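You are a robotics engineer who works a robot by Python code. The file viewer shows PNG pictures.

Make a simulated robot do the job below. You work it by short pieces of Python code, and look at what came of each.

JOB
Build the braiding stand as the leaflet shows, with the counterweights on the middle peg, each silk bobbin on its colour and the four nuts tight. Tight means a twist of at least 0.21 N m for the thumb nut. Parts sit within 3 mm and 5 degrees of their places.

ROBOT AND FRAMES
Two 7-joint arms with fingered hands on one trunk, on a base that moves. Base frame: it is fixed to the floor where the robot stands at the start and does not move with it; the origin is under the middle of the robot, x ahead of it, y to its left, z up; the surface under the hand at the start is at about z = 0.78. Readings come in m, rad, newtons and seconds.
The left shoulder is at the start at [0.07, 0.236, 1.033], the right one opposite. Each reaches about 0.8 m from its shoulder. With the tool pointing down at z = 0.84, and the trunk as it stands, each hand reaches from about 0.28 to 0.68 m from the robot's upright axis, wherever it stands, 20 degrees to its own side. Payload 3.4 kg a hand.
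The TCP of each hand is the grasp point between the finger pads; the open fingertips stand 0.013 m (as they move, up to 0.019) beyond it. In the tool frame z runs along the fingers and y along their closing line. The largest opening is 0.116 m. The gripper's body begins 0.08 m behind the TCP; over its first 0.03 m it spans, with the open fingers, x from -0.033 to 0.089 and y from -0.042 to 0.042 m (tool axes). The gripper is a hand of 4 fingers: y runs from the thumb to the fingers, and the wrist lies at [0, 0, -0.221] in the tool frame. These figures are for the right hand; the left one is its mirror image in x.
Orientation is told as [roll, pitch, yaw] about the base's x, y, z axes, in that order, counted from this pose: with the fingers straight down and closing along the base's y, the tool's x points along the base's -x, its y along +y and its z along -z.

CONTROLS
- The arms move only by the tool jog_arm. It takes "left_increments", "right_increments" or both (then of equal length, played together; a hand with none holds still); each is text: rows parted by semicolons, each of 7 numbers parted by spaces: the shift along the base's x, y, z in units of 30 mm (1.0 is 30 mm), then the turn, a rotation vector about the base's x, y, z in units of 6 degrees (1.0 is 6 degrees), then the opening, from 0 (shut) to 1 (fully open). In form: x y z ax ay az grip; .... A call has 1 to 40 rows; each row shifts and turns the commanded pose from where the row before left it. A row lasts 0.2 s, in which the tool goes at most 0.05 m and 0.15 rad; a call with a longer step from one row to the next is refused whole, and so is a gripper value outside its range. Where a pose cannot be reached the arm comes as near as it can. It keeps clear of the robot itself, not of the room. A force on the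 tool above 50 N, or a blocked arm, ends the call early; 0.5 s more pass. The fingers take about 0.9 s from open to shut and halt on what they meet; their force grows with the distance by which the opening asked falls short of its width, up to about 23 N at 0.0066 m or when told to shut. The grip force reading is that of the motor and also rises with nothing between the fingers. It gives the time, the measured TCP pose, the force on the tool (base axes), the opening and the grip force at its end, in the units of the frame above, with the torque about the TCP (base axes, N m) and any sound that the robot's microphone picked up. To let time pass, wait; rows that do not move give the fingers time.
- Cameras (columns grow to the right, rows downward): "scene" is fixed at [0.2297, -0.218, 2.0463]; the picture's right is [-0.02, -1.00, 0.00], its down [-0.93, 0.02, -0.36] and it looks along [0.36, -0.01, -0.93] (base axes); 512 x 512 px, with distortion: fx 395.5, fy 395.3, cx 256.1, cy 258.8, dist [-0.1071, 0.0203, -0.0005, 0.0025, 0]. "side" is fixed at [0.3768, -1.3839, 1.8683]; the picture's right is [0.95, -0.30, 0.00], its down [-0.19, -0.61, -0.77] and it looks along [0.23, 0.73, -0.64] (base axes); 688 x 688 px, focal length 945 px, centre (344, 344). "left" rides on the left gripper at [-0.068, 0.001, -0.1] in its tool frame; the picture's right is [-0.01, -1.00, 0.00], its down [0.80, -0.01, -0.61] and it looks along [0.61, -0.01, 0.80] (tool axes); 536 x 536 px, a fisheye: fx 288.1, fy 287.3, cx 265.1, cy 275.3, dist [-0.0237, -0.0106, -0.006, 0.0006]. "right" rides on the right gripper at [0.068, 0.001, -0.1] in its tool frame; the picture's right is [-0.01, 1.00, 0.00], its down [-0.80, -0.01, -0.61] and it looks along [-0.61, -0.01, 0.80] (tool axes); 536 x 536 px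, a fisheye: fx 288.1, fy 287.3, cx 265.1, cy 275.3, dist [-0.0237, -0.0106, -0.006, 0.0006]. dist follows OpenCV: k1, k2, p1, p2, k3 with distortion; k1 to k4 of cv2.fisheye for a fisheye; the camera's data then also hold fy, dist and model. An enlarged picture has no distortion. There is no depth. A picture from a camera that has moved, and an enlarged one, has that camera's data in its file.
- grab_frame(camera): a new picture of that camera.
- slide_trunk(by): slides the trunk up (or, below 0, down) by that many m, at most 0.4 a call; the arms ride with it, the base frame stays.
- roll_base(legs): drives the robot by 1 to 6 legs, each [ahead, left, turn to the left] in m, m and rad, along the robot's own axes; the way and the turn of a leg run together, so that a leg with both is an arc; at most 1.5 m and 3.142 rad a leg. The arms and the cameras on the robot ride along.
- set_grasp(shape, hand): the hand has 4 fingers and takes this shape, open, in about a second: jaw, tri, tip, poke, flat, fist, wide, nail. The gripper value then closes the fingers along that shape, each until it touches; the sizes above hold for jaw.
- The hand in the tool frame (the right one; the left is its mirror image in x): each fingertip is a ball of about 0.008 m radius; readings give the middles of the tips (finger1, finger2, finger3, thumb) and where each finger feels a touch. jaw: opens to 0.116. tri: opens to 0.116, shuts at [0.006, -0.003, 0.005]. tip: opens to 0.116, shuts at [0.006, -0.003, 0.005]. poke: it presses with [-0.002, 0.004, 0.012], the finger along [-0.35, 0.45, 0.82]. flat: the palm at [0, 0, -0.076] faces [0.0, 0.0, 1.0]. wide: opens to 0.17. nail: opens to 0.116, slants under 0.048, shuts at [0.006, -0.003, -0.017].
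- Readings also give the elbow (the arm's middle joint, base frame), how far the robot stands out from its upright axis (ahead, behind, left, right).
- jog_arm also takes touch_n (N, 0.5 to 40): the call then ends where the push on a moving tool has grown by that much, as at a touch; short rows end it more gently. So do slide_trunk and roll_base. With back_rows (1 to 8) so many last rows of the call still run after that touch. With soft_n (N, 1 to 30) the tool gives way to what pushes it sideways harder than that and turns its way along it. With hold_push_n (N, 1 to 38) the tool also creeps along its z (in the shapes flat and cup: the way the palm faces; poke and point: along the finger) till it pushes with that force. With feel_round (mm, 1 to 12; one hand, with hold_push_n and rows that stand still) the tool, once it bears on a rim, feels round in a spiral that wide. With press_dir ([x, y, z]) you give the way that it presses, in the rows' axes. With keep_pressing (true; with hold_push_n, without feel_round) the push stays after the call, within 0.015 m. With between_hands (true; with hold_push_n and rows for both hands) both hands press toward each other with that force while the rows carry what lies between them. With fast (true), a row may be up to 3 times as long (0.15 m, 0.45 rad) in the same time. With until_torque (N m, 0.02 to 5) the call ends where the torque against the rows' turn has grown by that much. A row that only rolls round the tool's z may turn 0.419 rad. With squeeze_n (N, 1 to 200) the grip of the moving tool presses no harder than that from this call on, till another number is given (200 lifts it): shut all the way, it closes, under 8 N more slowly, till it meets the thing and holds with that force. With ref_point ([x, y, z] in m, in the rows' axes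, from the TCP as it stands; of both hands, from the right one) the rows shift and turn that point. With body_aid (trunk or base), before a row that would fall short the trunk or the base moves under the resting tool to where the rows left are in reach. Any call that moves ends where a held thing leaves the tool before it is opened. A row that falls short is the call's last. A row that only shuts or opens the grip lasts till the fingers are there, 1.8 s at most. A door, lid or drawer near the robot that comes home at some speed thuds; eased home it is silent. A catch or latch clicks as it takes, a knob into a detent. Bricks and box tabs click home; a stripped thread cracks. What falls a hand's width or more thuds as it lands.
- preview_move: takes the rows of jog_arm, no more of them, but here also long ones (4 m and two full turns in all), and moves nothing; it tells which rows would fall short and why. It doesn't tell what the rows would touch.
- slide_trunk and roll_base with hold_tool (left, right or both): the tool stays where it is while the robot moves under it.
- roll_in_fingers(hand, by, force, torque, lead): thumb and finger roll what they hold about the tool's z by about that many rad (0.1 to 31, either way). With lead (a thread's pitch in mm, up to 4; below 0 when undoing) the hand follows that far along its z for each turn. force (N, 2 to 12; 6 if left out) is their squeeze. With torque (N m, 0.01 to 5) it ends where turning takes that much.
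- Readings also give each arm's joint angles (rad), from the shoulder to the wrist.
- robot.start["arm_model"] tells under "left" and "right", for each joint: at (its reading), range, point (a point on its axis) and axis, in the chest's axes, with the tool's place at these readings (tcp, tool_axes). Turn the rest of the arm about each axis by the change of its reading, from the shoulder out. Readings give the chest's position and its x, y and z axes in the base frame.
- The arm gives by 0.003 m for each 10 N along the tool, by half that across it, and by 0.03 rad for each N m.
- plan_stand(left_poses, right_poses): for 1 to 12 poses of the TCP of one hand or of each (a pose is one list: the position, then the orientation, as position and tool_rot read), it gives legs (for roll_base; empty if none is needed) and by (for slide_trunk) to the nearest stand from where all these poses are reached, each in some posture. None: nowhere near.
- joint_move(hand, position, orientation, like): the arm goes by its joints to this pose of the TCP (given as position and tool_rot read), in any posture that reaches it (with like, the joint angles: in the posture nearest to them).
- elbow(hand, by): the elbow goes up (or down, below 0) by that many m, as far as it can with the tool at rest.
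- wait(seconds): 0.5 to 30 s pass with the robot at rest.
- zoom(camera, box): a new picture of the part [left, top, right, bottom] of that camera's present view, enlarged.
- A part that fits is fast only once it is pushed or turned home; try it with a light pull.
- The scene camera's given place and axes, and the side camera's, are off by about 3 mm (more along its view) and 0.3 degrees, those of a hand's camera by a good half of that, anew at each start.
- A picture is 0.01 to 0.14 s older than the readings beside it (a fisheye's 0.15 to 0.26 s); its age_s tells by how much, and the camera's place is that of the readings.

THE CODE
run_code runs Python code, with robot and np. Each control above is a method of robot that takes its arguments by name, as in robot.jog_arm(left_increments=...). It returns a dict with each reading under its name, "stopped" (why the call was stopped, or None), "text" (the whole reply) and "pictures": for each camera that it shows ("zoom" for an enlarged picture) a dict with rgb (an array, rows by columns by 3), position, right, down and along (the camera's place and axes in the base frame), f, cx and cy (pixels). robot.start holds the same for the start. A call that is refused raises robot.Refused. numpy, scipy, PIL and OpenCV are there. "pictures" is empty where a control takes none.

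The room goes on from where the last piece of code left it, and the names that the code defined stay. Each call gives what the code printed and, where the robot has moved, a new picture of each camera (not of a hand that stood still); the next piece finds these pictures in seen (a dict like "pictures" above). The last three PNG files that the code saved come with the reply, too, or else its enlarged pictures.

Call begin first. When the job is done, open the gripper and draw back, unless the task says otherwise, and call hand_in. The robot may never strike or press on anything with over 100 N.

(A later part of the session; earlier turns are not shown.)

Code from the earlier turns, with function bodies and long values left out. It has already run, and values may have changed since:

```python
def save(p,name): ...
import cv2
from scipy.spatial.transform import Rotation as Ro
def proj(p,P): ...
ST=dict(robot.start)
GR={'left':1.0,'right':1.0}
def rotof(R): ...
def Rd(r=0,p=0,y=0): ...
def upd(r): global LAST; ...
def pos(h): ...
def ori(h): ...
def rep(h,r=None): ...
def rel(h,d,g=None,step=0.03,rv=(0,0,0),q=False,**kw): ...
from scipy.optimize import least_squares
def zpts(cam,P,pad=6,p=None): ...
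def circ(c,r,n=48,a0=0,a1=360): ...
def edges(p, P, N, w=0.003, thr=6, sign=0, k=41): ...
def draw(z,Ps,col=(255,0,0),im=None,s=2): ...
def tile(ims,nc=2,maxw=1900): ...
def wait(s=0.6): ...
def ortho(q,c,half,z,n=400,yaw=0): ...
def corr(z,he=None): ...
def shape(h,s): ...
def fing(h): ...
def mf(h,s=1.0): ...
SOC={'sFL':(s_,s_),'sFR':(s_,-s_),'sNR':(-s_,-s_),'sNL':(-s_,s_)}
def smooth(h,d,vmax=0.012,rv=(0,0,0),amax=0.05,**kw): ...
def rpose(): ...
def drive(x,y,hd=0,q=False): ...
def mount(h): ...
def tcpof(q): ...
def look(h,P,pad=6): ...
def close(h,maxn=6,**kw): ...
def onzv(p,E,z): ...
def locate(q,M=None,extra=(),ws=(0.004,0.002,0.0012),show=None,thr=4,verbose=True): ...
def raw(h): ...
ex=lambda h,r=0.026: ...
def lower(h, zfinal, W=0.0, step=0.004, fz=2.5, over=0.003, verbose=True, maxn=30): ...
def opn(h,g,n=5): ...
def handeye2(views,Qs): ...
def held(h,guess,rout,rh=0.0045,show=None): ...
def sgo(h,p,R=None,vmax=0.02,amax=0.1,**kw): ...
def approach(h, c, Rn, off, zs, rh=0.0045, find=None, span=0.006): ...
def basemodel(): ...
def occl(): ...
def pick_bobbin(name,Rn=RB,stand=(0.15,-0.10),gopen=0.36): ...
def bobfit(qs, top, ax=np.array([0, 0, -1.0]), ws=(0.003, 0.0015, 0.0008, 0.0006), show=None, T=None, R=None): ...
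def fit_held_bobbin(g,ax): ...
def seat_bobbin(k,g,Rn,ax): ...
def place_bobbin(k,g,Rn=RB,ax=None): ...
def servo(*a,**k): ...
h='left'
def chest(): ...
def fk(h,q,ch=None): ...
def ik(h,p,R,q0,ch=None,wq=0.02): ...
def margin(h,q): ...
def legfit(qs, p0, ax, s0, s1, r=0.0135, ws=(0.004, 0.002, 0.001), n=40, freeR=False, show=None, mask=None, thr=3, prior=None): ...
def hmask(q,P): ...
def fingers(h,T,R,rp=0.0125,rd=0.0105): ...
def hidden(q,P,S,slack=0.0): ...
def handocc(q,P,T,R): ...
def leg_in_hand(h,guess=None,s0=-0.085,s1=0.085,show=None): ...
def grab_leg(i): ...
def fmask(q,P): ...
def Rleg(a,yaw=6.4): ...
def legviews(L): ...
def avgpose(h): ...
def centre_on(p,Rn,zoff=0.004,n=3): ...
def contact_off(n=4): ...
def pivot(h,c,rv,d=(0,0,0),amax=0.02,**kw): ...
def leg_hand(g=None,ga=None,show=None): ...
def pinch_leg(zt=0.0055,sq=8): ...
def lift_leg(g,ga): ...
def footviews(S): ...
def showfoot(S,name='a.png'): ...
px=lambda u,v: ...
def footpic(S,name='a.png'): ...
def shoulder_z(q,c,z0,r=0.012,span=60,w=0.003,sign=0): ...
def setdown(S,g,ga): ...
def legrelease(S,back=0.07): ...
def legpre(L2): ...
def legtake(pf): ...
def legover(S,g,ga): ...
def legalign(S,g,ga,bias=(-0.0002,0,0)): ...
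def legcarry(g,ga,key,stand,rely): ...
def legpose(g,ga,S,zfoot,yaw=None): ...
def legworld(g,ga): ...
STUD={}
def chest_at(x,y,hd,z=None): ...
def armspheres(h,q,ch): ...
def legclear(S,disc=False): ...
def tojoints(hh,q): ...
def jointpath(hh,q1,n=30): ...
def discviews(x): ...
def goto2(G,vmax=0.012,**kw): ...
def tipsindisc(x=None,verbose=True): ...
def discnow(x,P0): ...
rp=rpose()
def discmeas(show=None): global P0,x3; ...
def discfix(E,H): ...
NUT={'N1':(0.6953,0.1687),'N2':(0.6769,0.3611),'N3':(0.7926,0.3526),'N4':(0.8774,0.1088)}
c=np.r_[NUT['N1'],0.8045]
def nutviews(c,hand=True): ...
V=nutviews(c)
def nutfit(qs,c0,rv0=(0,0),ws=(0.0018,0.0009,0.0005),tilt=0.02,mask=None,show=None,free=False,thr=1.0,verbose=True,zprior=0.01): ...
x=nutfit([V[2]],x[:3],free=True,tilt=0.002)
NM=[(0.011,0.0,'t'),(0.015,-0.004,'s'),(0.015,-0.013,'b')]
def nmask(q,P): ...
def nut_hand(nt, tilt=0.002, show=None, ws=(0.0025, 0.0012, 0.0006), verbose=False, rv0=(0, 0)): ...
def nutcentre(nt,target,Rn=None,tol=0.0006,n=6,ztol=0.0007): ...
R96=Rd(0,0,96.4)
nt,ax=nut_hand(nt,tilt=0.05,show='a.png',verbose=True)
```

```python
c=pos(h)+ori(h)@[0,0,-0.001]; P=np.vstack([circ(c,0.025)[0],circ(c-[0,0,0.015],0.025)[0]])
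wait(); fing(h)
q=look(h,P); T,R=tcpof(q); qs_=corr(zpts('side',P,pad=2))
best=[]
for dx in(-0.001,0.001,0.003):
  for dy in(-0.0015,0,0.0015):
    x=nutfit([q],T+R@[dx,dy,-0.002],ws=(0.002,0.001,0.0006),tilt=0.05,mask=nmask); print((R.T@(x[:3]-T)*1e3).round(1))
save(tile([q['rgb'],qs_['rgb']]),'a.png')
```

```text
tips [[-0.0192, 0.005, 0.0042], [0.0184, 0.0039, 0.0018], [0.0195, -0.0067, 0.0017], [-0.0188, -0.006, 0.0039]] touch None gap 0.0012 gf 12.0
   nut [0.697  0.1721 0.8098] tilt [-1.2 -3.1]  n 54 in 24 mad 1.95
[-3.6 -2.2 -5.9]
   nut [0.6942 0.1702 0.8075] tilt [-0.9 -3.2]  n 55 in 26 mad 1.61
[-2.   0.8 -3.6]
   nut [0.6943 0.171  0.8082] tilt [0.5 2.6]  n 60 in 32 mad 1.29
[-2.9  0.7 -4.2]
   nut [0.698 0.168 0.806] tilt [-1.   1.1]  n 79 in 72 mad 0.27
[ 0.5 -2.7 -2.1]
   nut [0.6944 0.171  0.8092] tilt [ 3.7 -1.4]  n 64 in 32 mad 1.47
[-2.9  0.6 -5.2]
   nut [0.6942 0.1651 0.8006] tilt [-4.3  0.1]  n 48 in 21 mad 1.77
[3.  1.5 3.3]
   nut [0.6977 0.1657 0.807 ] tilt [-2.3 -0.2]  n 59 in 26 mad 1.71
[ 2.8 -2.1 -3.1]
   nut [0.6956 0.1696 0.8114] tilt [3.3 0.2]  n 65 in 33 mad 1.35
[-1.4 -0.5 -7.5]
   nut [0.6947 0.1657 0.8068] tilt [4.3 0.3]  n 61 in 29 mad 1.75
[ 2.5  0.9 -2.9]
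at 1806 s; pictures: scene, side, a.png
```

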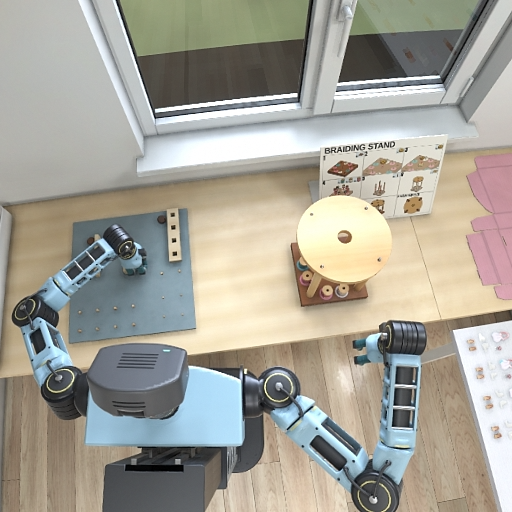

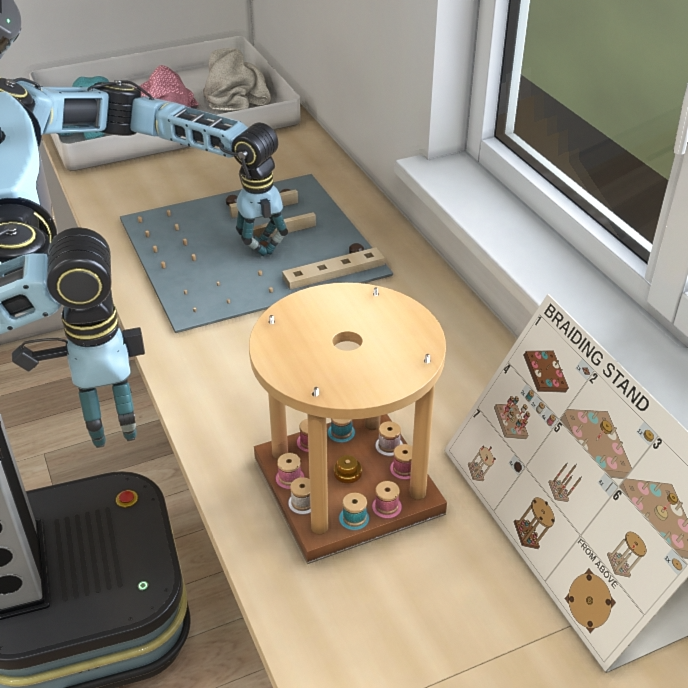

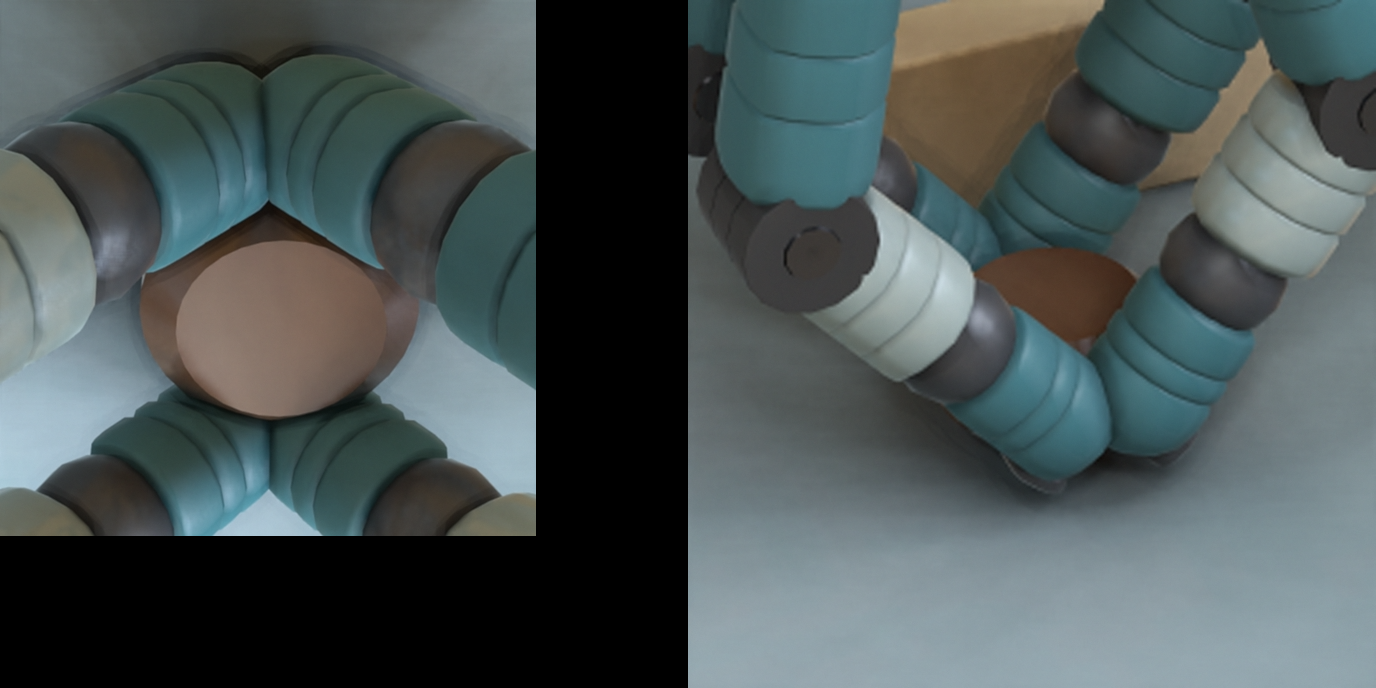

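```python
opn(h,0.36); rel(h,[0,0,0.02],step=0.01,q=True); shape(h,'tip'); opn(h,0.36); fing(h)
nt=np.array([0,-0.002,0.019]); wait(); nt,ax=nut_hand(nt,verbose=True)
XP=-0.019
nt=nutcentre(nt,np.array([XP,0,0.012]),R96,ztol=0.002,n=3)
nt=nutcentre(nt,np.array([XP,0,-0.0025]),R96,tol=0.0005,n=8); print(pos(h),mf(h))
close(h,squeeze_n=6); print(mf(h)); nt,ax=nut_hand(nt,tilt=0.05,show='a.png',verbose=True)
```

```text
tips [[-0.0193, 0.0247, 0.0039], [0.0189, 0.0247, 0.0037], [0.0185, -0.0245, 0.0044], [-0.0189, -0.0267, 0.0041]] touch [None, None, [0.0153, -0.0266, 0.0057], [-0.0122, -0.0255, 0.0032]] gap 0.0378 gf 1.3
   nut [0.6955 0.1676 0.8017] tilt [-0. -0.]  n 47 in 23 mad 1.58
   nut in hand [ 1.67 -1.78 21.23] axis lean [0.1 0.2]
   nut in hand [-1.41 -1.21 13.73] axis lean [0.1 0.2]
   nut in hand [-19.84  -0.04   7.73] axis lean [0.1 0.2]
   nut in hand [-16.26  -1.91  23.19] axis lean [0.  0.1]
   nut in hand [-16.8   -3.2   22.04] axis lean [0.  0.1]
L t 1820.0 p [0.7041 0.1497 0.8029] rot [-0.2 -0.1 96. ] F [-0.2, 1.0, 2.4] M [0.01, -0.07, 0.06] gap 0.0417 gf 0.0 STOP: stopped in row 5 (left hand): the force on the tool changed by as much as was asked; the commanded pose now lies on the row's line, as far along as the tool got
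[0.7041 0.1497 0.8029] [0.   0.4  0.27]
   tips [[-0.0193, 0.0214, 0.005], [0.0188, 0.006, 0.0036], [0.0191, -0.0063, 0.0041], [-0.0192, -0.0193, 0.0051]] touch [[-0.0199, 0.0154, 0.0045], None, None, [-0.0209, -0.0122, 0.0052]] gap 0.0144 gf 2.7
[ 0.06 -0.05  0.59]
   nut [0.7015 0.1702 0.8022] tilt [-4.6  0.1]  n 69 in 31 mad 1.63
   nut in hand [-19.44  -0.28   0.39] axis lean [4.7 0.7]
at 1832 s; pictures: scene, left, side, a.png
```

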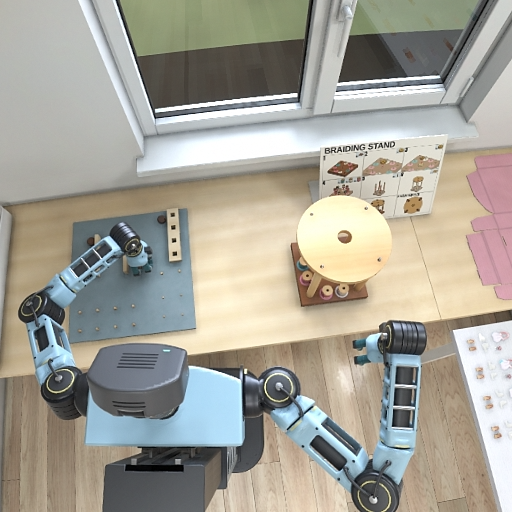

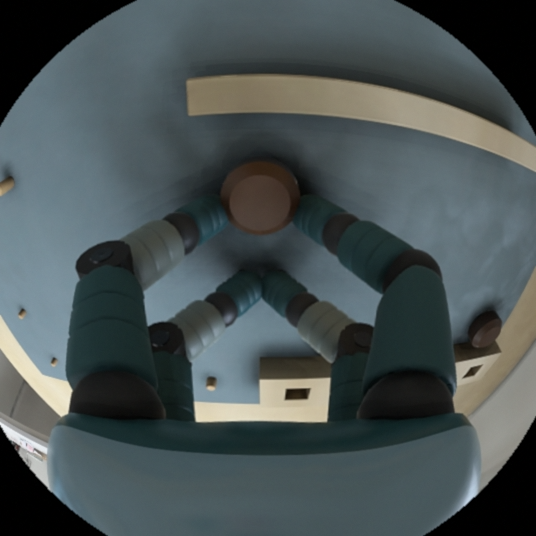

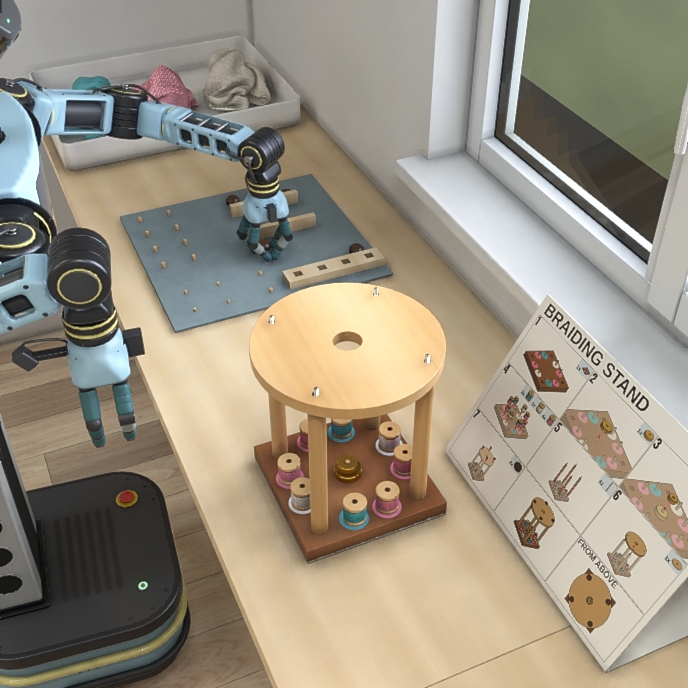

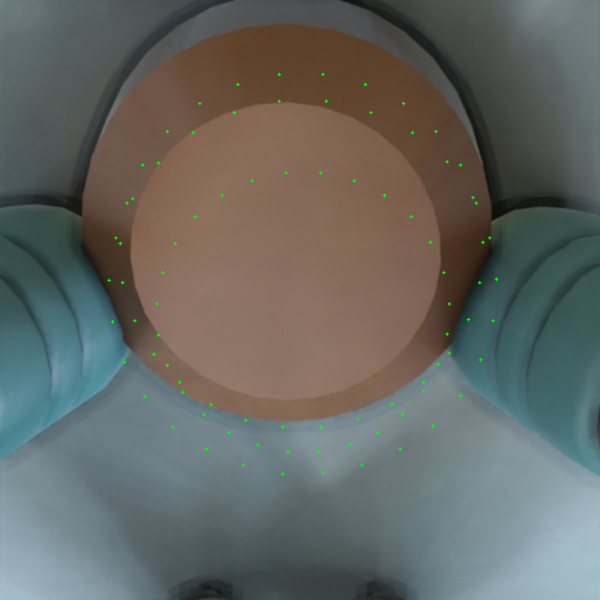

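```python
opn(h,0.36,8); fing(h)
def nutfind(q,c,span=0.02):
    # centre of the brown patch, seen on the plane of the nut's shoulder
    n=201; half=span+0.016; im=ortho(q,c,half,c[2]-0.003,n).astype(np.float32); px=2*half/(n-1)
    R_,G_,B_=im[...,0],im[...,1],im[...,2]; s=im.sum(2)+15
    m=((R_-G_)/s>0.035)&((R_-B_)/s>0.05)&((R_-G_)>0.45*(R_-B_))
    k=int(0.0145/px); yy,xx=np.mgrid[-k-8:k+9,-k-8:k+9]; rr=np.hypot(xx,yy); K=(rr<=k)/(rr<=k).sum()-0.5*((rr>k+2)&(rr<k+8))/((rr>k+2)&(rr<k+8)).sum()
    S=cv2.filter2D(m.astype(np.float32),-1,K.astype(np.float32),borderType=cv2.BORDER_CONSTANT); i,j=np.unravel_index(S.argmax(),S.shape)
    return np.array([c[0]+half-i*px,c[1]+half-j*px,c[2]]),float(S.max()),m
_nutfit=nutfit
import io,contextlib
def nutfitq(*a,**k):
    b=io.StringIO(); k['verbose']=True
    with contextlib.redirect_stdout(b): x=_nutfit(*a,**k)
    t=b.getvalue().split(); return x,int(t[t.index('n')+1]),int(t[t.index('in')+1]),float(t[-1])
def nut_hand(nt,tilt=0.002,show=None,rv0=(0,0),strict=True,span=0.02):
    c=pos(h)+ori(h)@nt; c0,sc,m=nutfind(raw(h),c,span)
    P=np.vstack([circ(c0,0.020)[0],circ(c0-[0,0,0.015],0.020)[0]]); q=look(h,P); T,R=tcpof(q); c0,sc,m=nutfind(q,c0,0.006)
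    best=None
    for d in[(0,0),(0.001,0),(-0.001,0),(0,0.001),(0,-0.001)]:
        x=_nutfit([q],c0+[d[0],d[1],0],rv0=rv0,ws=(0.0018,0.001),tilt=0.002,mask=nmask,verbose=False,zprior=0.003)
        x,n,ni,mad=nutfitq([q],x[:3],rv0=rv0,ws=(0.001,0.0006),tilt=tilt,mask=nmask)
        if best is None or ni>best[2]: best=(x,n,ni,mad)
        if ni>0.85*n and mad<0.5: break
    x,n,ni,mad=best
    if show: _nutfit([q],x[:3],rv0=x[3:5],ws=(0.0005,),tilt=tilt,mask=nmask,verbose=False,show=show)
    a=Ro.from_rotvec([x[3],x[4],0]).apply([0,0,-1.]); nt=R.T@(x[:3]-T); ax=R.T@a
    print('   nut in hand',(nt*1e3).round(2),'lean',np.degrees(ax[:2]).round(1),'blob %.2f'%sc,ni,'/',n,'mad',mad)
    if strict and not(ni>0.75*n and ni>45 and mad<0.7): save(q['rgb'],'fail.png'); raise RuntimeError('nut fit is poor')
    return nt,ax
wait(); nt,ax=nut_hand(np.array([-0.022,0,-0.001]),show='a.png'); print(pos(h)+ori(h)@nt)
```

```text
tips [[-0.0185, 0.0296, 0.0045], [0.0197, 0.029, 0.0049], [0.0188, -0.0288, 0.0043], [-0.0188, -0.029, 0.0043]] touch None gap 0.0415 gf 0.0
   nut in hand [-25.28   0.96  -2.2 ] lean [0.1 0.2] blob 0.93 136 / 139 mad 0.17
[0.6988 0.1754 0.8052]
at 1835 s; pictures: scene, left, side, a.png
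```

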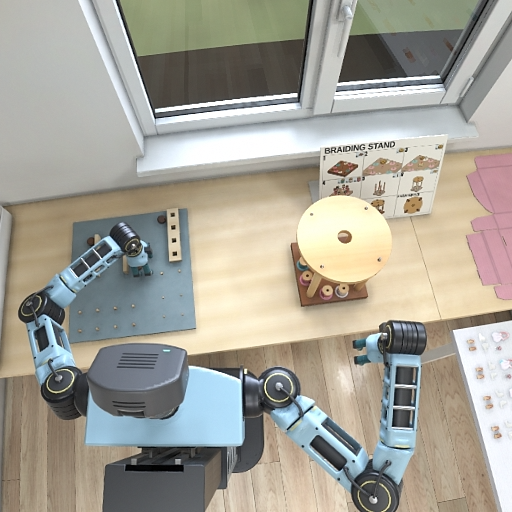

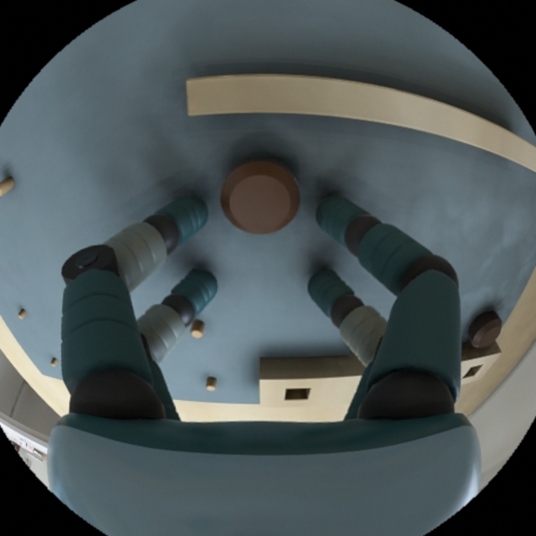

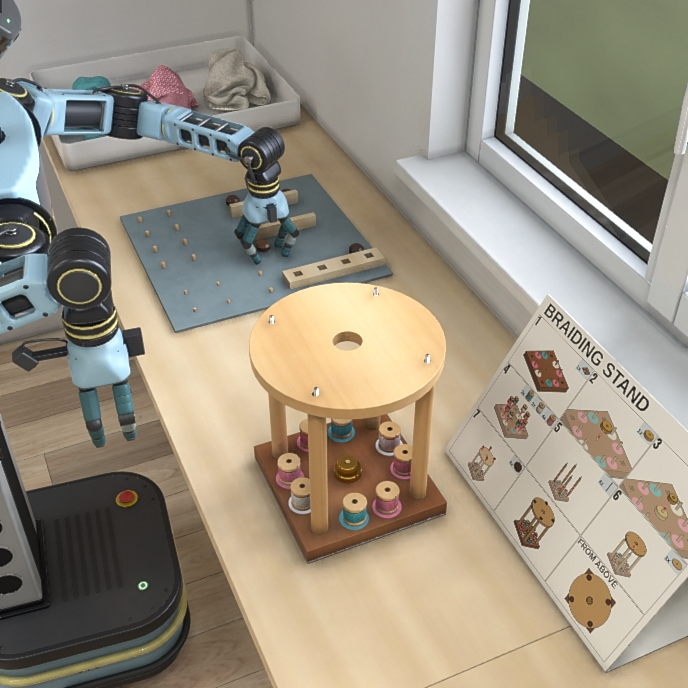

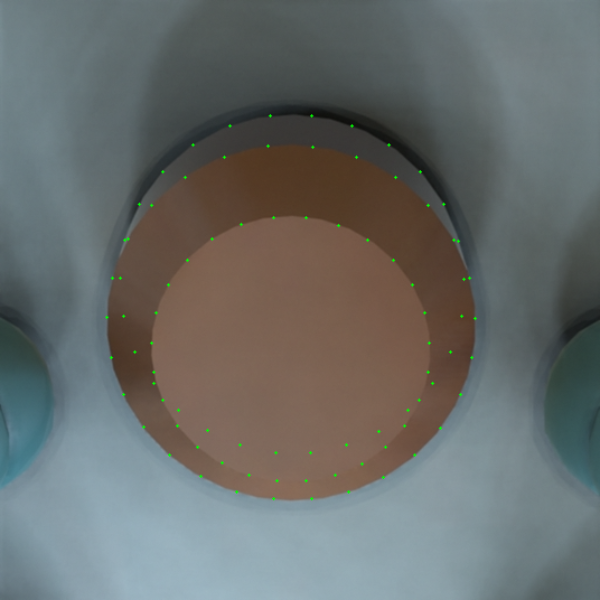

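```python
rel(h,[0,0,0.001],q=True)
nt=nutcentre(nt,np.array([XP,0,-0.0013]),R96,tol=0.0005,n=8); print(pos(h),mf(h))
close(h,squeeze_n=6,maxn=3); print(mf(h)); nt,ax=nut_hand(nt,tilt=0.05)
r=upd(robot.roll_in_fingers(hand='left',by=0.6,force=6)); print('\n'.join(l for l in r['text'].split('\n') if not l.startswith('right')))
wait(); nt,ax=nut_hand(nt,tilt=0.05,show='a.png',strict=False)
```

```text
nut in hand [-24.8    0.88  -0.59] lean [0.2 0.1] blob 1.00 136 / 139 mad 0.21
   nut in hand [-19.73  -0.63  -1.53] lean [0.1 0.2] blob 0.93 136 / 139 mad 0.22
   nut in hand [-19.79  -0.64  -1.59] lean [0.1 0.2] blob 0.92 136 / 139 mad 0.2
   nut in hand [-19.26  -0.68  -0.97] lean [0.2 0.2] blob 0.96 137 / 139 mad 0.18
   nut in hand [-18.99   0.21  -1.5 ] lean [0.2 0.1] blob 0.90 137 / 139 mad 0.19
[0.7017 0.1564 0.8031] [-0.2   0.08 -0.1 ]
   tips [[-0.0191, 0.0196, 0.0048], [0.0191, 0.0045, 0.0046], [0.019, -0.0069, 0.0042], [-0.0192, -0.0208, 0.0035]] touch [[-0.0182, 0.0135, 0.0046], None, None, [-0.0197, -0.0157, 0.0048]] gap 0.0171 gf 6.1
[ 0.07 -0.23 -0.16]
   nut in hand [-19.09  -0.81  -2.29] lean [ 0.6 -0.1] blob 0.88 126 / 132 mad 0.18
time: 1851.6
left_position: [0.702, 0.158, 0.8033]
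left_tool_rot: [0.002, 0.004, 1.082]
left_contact_force: [-0.4, 0.4, -0.2]
left_mean force: [0.0, -0.14, 0.09]
left_moment: [0.01, 0.0, 0.01]
left_finger_gap: 0.0259
left_grip_force: 0.0
left_shape: tip
left_fingertips: [[-0.0182, 0.022, 0.0049], [0.0193, 0.0206, 0.0042], [0.019, -0.021, 0.0053], [-0.0193, -0.0209, 0.0053]]
left_touch: [[-0.0181, 0.0142, 0.0054], -, -, [-0.0203, -0.0154, 0.0051]]
left_joint angles: [1.115, 0.695, -1.293, 1.564, -1.911, 1.543, 0.335]
left_elbow: [0.4758, 0.3639, 1.0424]
trunk travel left (down, up): [-0.643, 0.297]
robot x, y, heading: [0.1952, -0.0295, 0.001]
stands out: [0.57, 0.263, 0.462, 0.545]
chest position: [0.1989, -0.0283, 1.1371]
chest axes: [[1.0, 0.0009, -0.0013], [-0.0009, 1.0, 0.0007], [0.0013, -0.0007, 1.0]]
fingers rolled: 0.593
strokes: 1
   nut in hand [-18.9    0.03  -1.09] lean [-0.1  0.3] blob 0.98 125 / 132 mad 0.18
at 1852 s; pictures: scene, left, side, a.png
```

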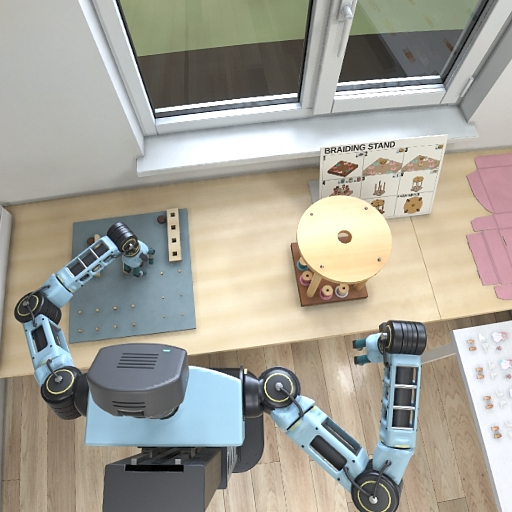

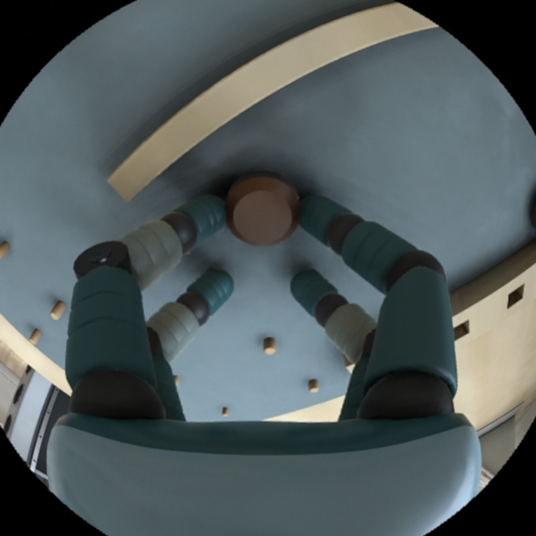

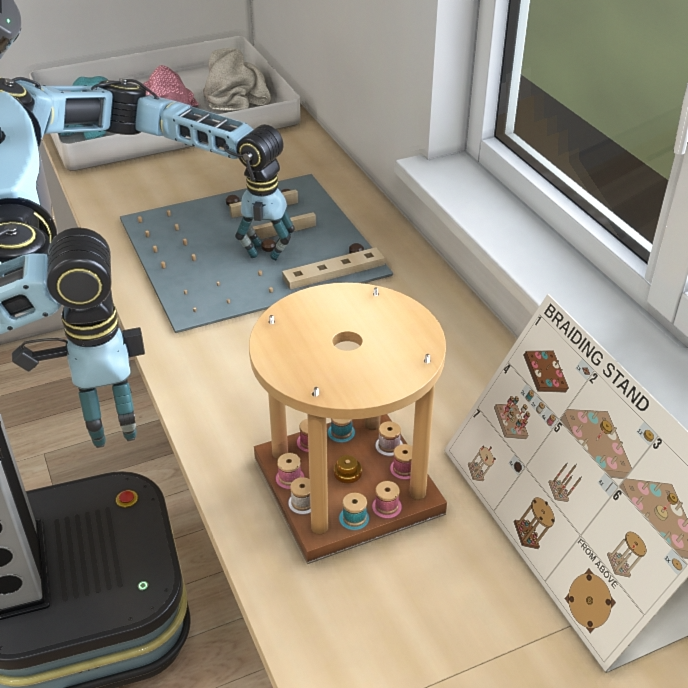

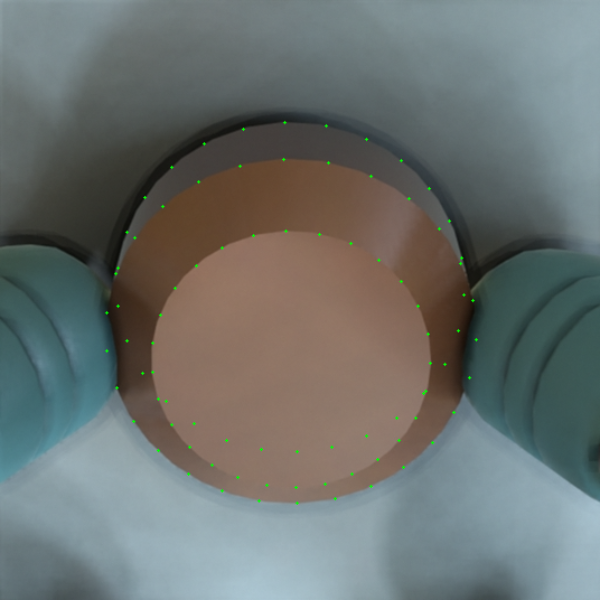

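```python
close(h,squeeze_n=6,maxn=4); nt,ax=nut_hand(nt,tilt=0.05)
rel(h,[0,0,0.010],step=0.003,q=True); F=mf(h,1); nt,ax=nut_hand(nt,tilt=0.05)
print(mf(h,10)); nt,ax=nut_hand(nt,tilt=0.05,show='a.png'); fing(h)
c=pos(h)+ori(h)@nt; P=np.vstack([circ(c,0.022)[0],circ(c-[0,0,0.025],0.022)[0]])
save(tile([corr(zpts('side',P,pad=2))['rgb'],zpts('right',P,pad=2)['rgb']]),'b.png')
```

```text
tips [[-0.0194, 0.0212, 0.0045], [0.0189, 0.0049, 0.0039], [0.0193, -0.0077, 0.0048], [-0.0189, -0.02, 0.0043]] touch [[-0.0179, 0.0149, 0.0048], None, None, [-0.0189, -0.0138, 0.0042]] gap 0.016 gf 6.3
   nut in hand [-18.92   0.43  -1.57] lean [-0.  -0.4] blob 0.90 121 / 126 mad 0.19
   nut in hand [-18.89   0.43  -1.5 ] lean [ 0.1 -0.4] blob 0.93 122 / 129 mad 0.19
[ 0.03  0.   -0.09]
   nut in hand [-18.88   0.44  -1.46] lean [ 0.1 -0.3] blob 0.92 121 / 126 mad 0.18
   tips [[-0.0194, 0.0212, 0.0045], [0.0189, 0.0049, 0.0039], [0.0193, -0.0077, 0.0048], [-0.0189, -0.02, 0.0043]] touch [[-0.0178, 0.0148, 0.0053], None, None, [-0.0187, -0.0147, 0.0042]] gap 0.016 gf 6.3
at 1867 s; pictures: scene, left, side, a.png, b.png
```

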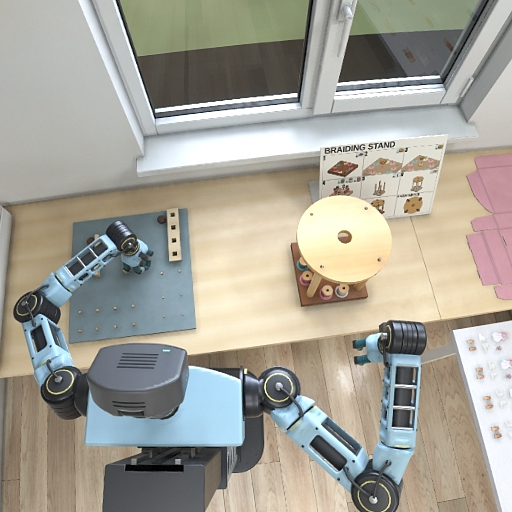

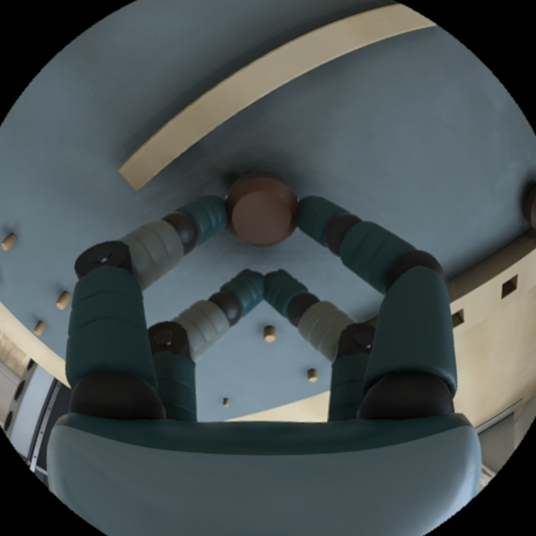

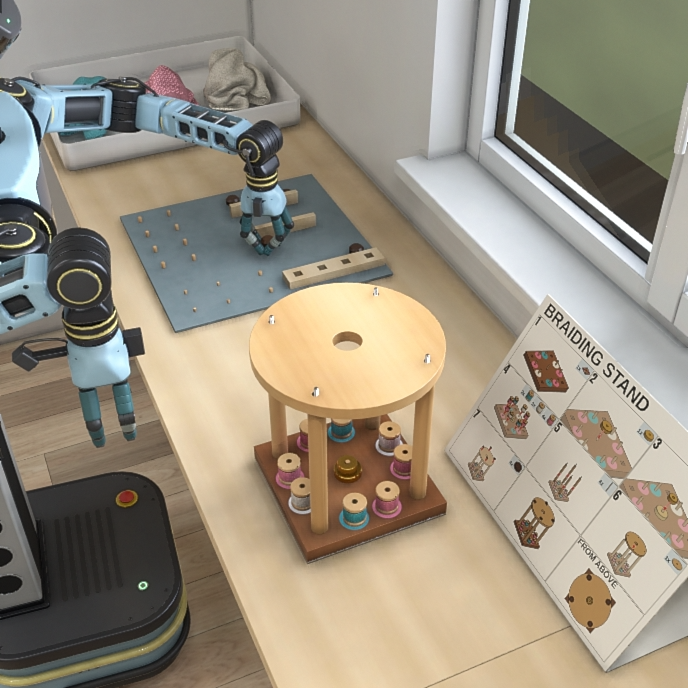

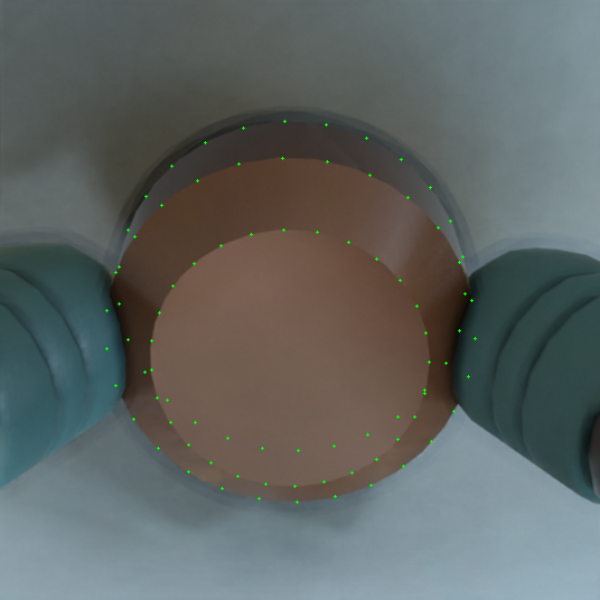

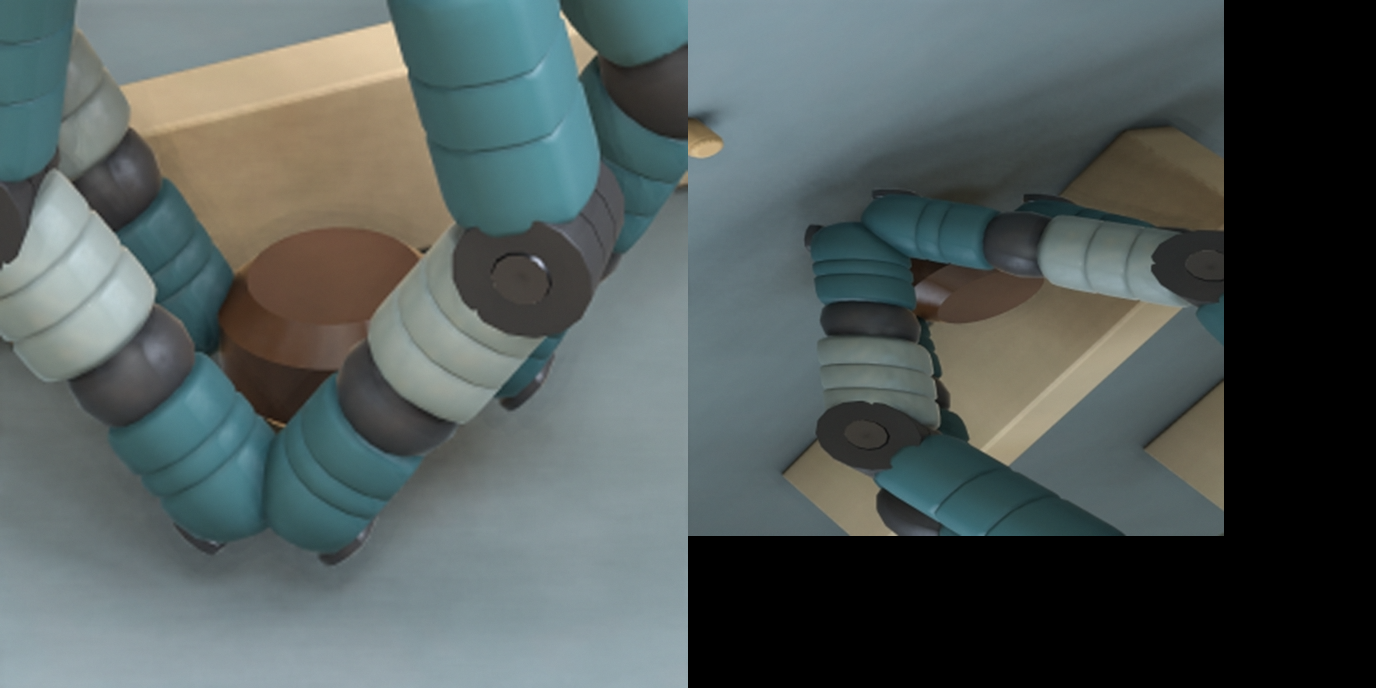

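```python
def turnto(yaw,amax=0.14,c=None,d=(0,0,0)):
    # yaw is counted on from the present one without wrapping; c is the point that stays
    R=ori(h); y0=np.degrees(rotof(R)[2]); j7=ST['left_joint angles'][6]; yun=y0+360*np.round((np.degrees(j7)+42-y0)/360)
    c=pos(h) if c is None else c
    return pivot(h,c,[0,0,yaw-yun],d=d,amax=amax)
sgo(h,pos(h)+[0,0,0.05]); r=upd(robot.slide_trunk(by=0.27)); rep(h)
rp=rpose(); sgo(h,np.array([rp[0]+0.53,rp[1]+0.11,1.135]))
turnto(180); print(ST['left_joint angles']); wait(); nt,ax=nut_hand(nt,tilt=0.05)
def studmeas(k,show=None):
    P=np.vstack([circ(STUD[k],0.008)[0],circ(STUD[k]-[0,0,0.014],0.008)[0]]); V=[corr(zpts(c,P,pad=1)) for c in('side','scene')]
    p,a,r=legfit(V,np.r_[STUD[k][:2],1.072],np.array([0,0,1.]),-0.003,0.003,r=0.003,ws=(0.0018,0.0008,0.0004),n=14,prior=0.002,show=show); return np.r_[p[:2],1.077]
SN={k:studmeas(k,'a.png' if k=='sNL' else None) for k in SOC}; print({k:((SN[k]-STUD[k])*1e3).round(1) for k in SN})
drive(0.07,-0.50,0); rep(h)
```

```text
L t 1868.0 p [0.7016 0.1549 0.8648] rot [ 0.1  0.2 62. ] F [0.0, 0.5, 0.7] M [0.02, -0.03, 0.03] gap 0.0026 gf 0.0 STOP: stopped in row 3 (left hand): the held thing left the tool; the commanded pose is now the measured one
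Traceback (most recent call last):
  File "code133", line 7, in <module>
    sgo(h,pos(h)+[0,0,0.05]); r=upd(robot.slide_trunk(by=0.27)); rep(h)
    ~~~^^^^^^^^^^^^^^^^^^^^^
  File "code53", line 16, in sgo
    if r['stopped']: raise RuntimeError(r['stopped'])
                     ^^^^^^^^^^^^^^^^^^^^^^^^^^^^^^^^
RuntimeError: stopped in row 3 (left hand): the held thing left the tool; the commanded pose is now the measured one
at 1868 s; pictures: scene, left, side
```

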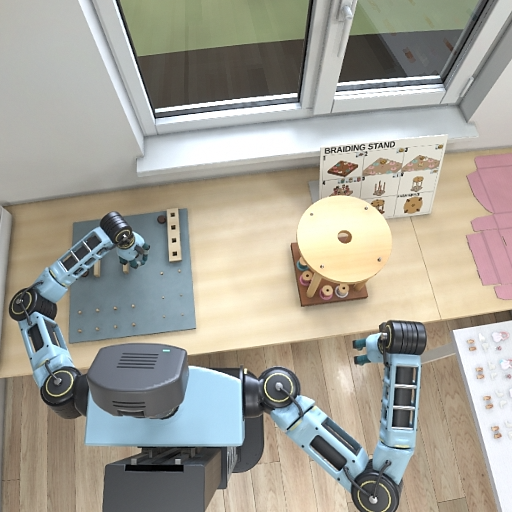

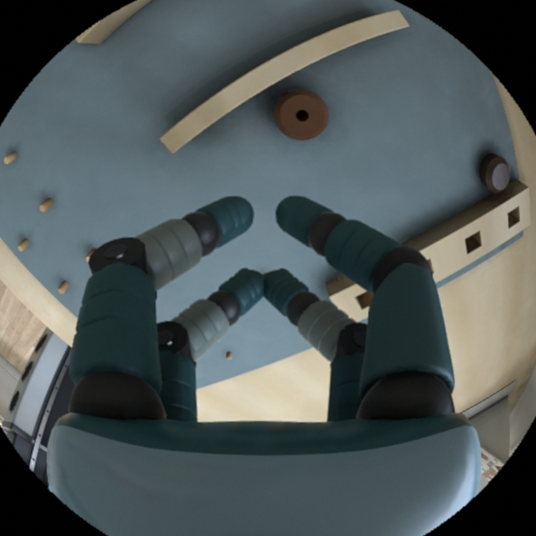

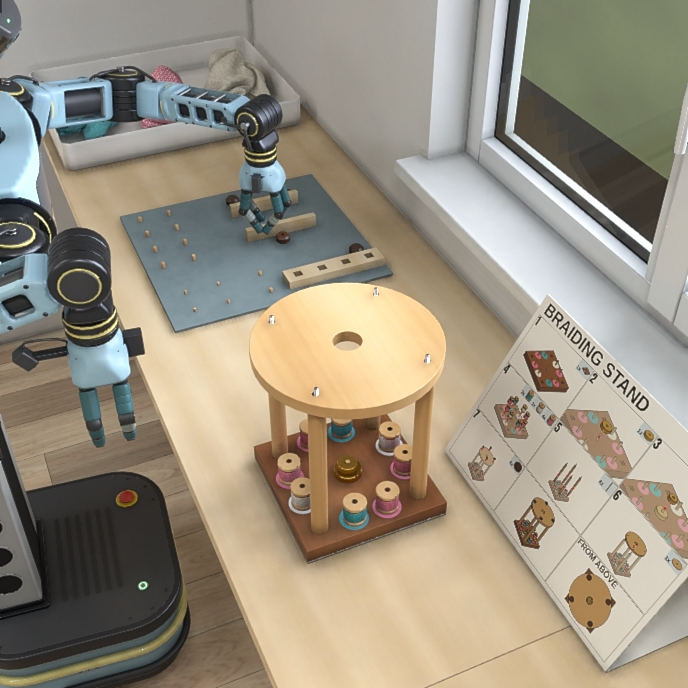

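```python
print(GR,LAST['text'][-400:]); opn(h,0.36,8); wait()
q=raw(h); c=onzv(q,np.array([[302,115.]]),np.array([0.804]))[0]; print(c)
P=np.vstack([circ(c,0.022)[0],circ(c-[0,0,0.015],0.022)[0]])
V=[look(h,P),corr(zpts('side',P,pad=2)),corr(zpts('scene',P,pad=2))]
save(tile([cv2.resize(draw(q,np.vstack([circ(c,0.015,24)[0],circ(c-[0,0,0.009],0.015,24)[0]]),(0,255,0),s=1),(630,630)) for q in V],3),'a.png')
```

```text
{'left': 0, 'right': 0.39} about the tool's z of: [3.316, -2.793]
trunk travel left (down, up): [-0.643, 0.297]
robot x, y, heading: [0.1952, -0.0295, 0.001]
stands out: [0.563, 0.263, 0.466, 0.545]
chest position: [0.199, -0.0283, 1.1371]
chest axes: [[1.0, 0.0009, -0.0013], [-0.0009, 1.0, 0.0007], [0.0013, -0.0007, 1.0]]
stopped in row 3 (left hand): the held thing left the tool; the commanded pose is now the measured one
[0.7439 0.1916 0.804 ]
at 1871 s; pictures: scene, left, side, a.png
```

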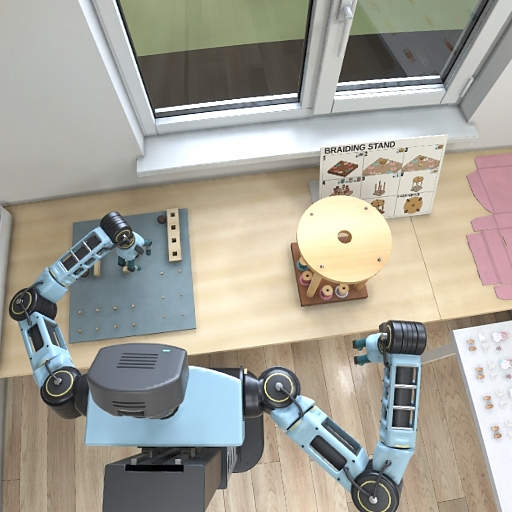

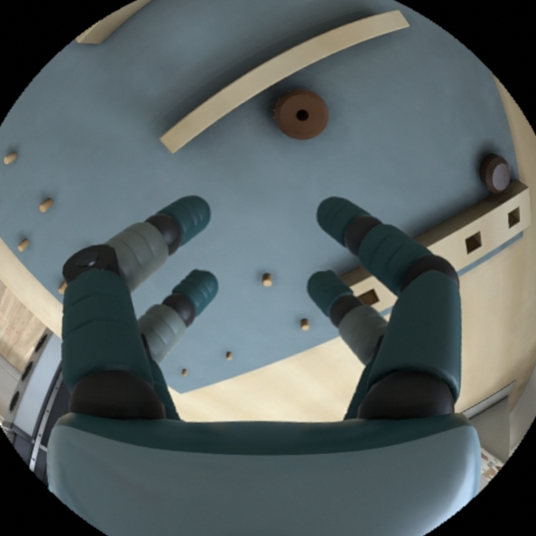

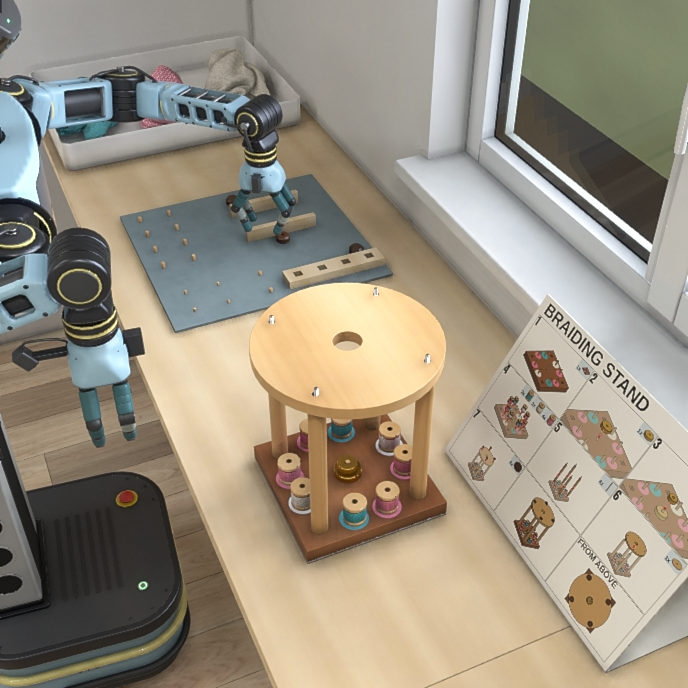

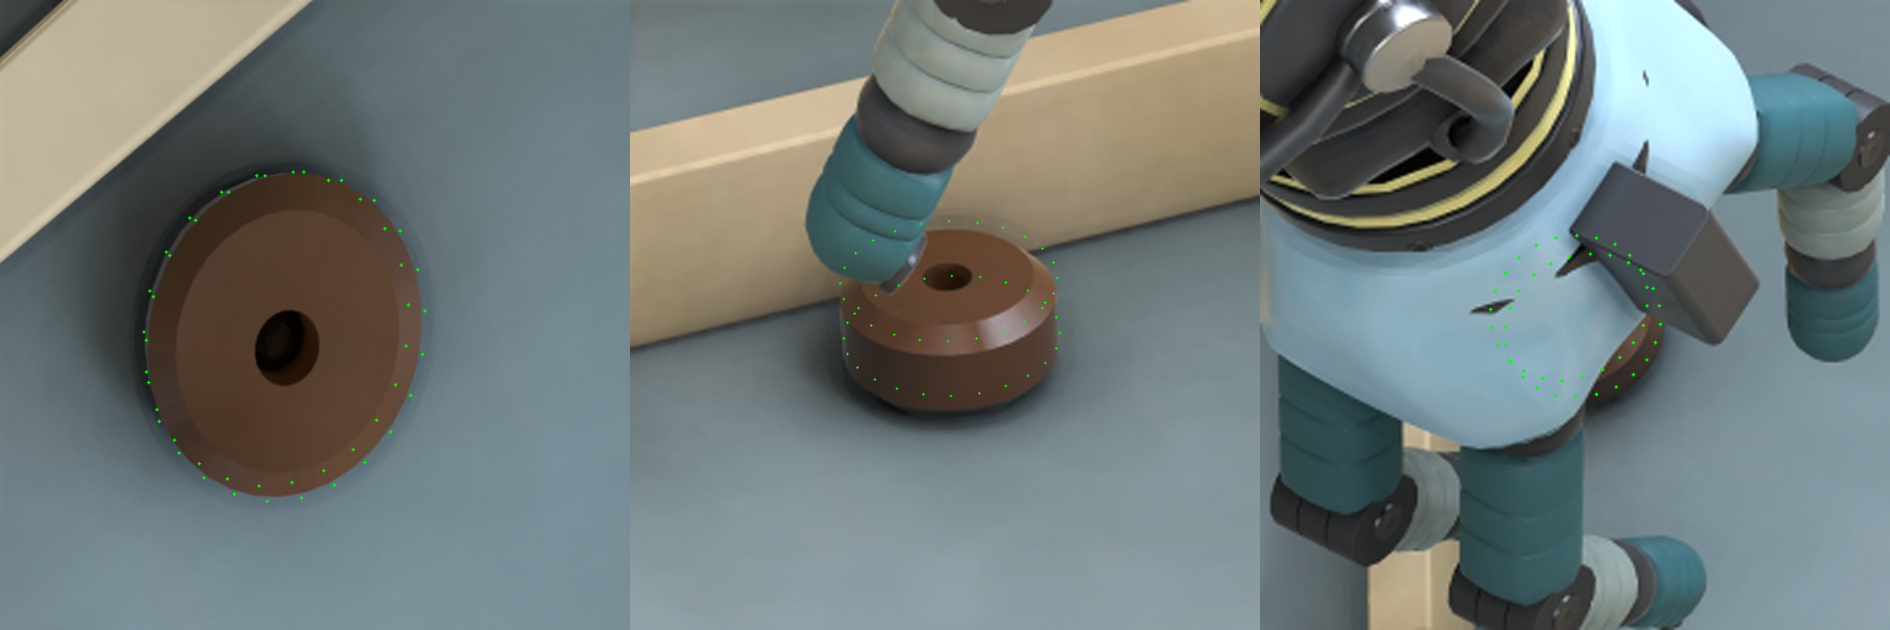

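```python
NM_UP=[(0.011,0.0,'t'),(0.015,-0.004,'s'),(0.015,-0.013,'b')]; NM_DN=[(0.012,0.0,'t'),(0.015,-0.003,'s'),(0.015,-0.012,'b')]
NM=NM_DN
rel(h,[0,0,0.0],q=True); shape(h,'jaw'); opn(h,0.36,8)
T=c-R96@np.array([XP,0,0.035]); sgo(h,T,R96,vmax=0.012)
nt=np.array([XP,0,0.035])
nt=nutcentre(nt,np.array([XP,0,0.012]),R96,ztol=0.002,n=3)
nt=nutcentre(nt,np.array([XP,0,-0.0020]),R96,tol=0.0005,n=8); print(pos(h),mf(h))
close(h,squeeze_n=6); nt,ax=nut_hand(nt,tilt=0.05)
rel(h,[0,0,0.004],step=0.002,q=True); wait(); nt,ax=nut_hand(nt,tilt=0.05)
smooth(h,[0.01,-0.04,0],0.004); wait(); nt,ax=nut_hand(nt,tilt=0.05,show='a.png'); fing(h)
```

```text
L t 1878.2 p [0.7451 0.1714 0.8383] rot [ 0.   0.1 96.2] F [0.9, 0.6, -0.2] M [0.0, 0.01, -0.01] gap 0.0419 gf 0.0  
   nut in hand [-19.22  -1.74  34.98] lean [-0.1  0. ] blob 0.85 133 / 138 mad 0.27
   nut in hand [-18.82   0.44  10.04] lean [-0.   0.1] blob 0.83 135 / 138 mad 0.19
   nut in hand [-18.76   0.47  10.15] lean [-0.   0.1] blob 0.94 134 / 139 mad 0.19
   nut in hand [-18.87   0.17  -2.72] lean [-0.  0.] blob 0.87 135 / 139 mad 0.22
   nut in hand [-18.66  -0.52  -1.67] lean [-0.   0.1] blob 0.95 136 / 139 mad 0.19
   nut in hand [-18.35   0.39  -2.28] lean [-0.  0.] blob 0.76 131 / 137 mad 0.19
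   nut in hand [-19.19   0.02  -1.47] lean [-0.   0.2] blob 0.93 131 / 137 mad 0.2
[0.7463 0.1717 0.8033] [ 0.1  -0.21 -0.08]
   tips [[-0.0188, 0.0192, 0.0043], [0.0188, 0.0062, 0.0043], [0.0182, -0.0056, 0.0041], [-0.0188, -0.0211, 0.0039]] touch [[-0.0176, 0.0142, 0.0035], None, None, [-0.0193, -0.0158, 0.0036]] gap 0.0171 gf 6.1
   nut in hand [-19.39  -1.2   -2.09] lean [0.6 0.7] blob 0.86 125 / 133 mad 0.18
   nut in hand [-19.37  -1.21  -2.07] lean [0.7 0.7] blob 0.86 126 / 132 mad 0.21
L t 1895.3 p [0.7567 0.1312 0.8073] rot [-0.1  0.1 96.2] F [0.5, -0.3, 0.2] M [0.01, -0.01, 0.02] gap 0.0172 gf 6.6  
   nut in hand [-19.4   -0.38  -2.14] lean [ 0.7 -1. ] blob 0.82 127 / 132 mad 0.22
   tips [[-0.019, 0.0199, 0.0046], [0.0188, 0.0062, 0.0043], [0.0182, -0.0056, 0.0041], [-0.0188, -0.0211, 0.0039]] touch [[-0.0177, 0.0139, 0.0043], None, None, [-0.0187, -0.0153, 0.0045]] gap 0.0172 gf 6.0
at 1896 s; pictures: scene, left, side, a.png
```

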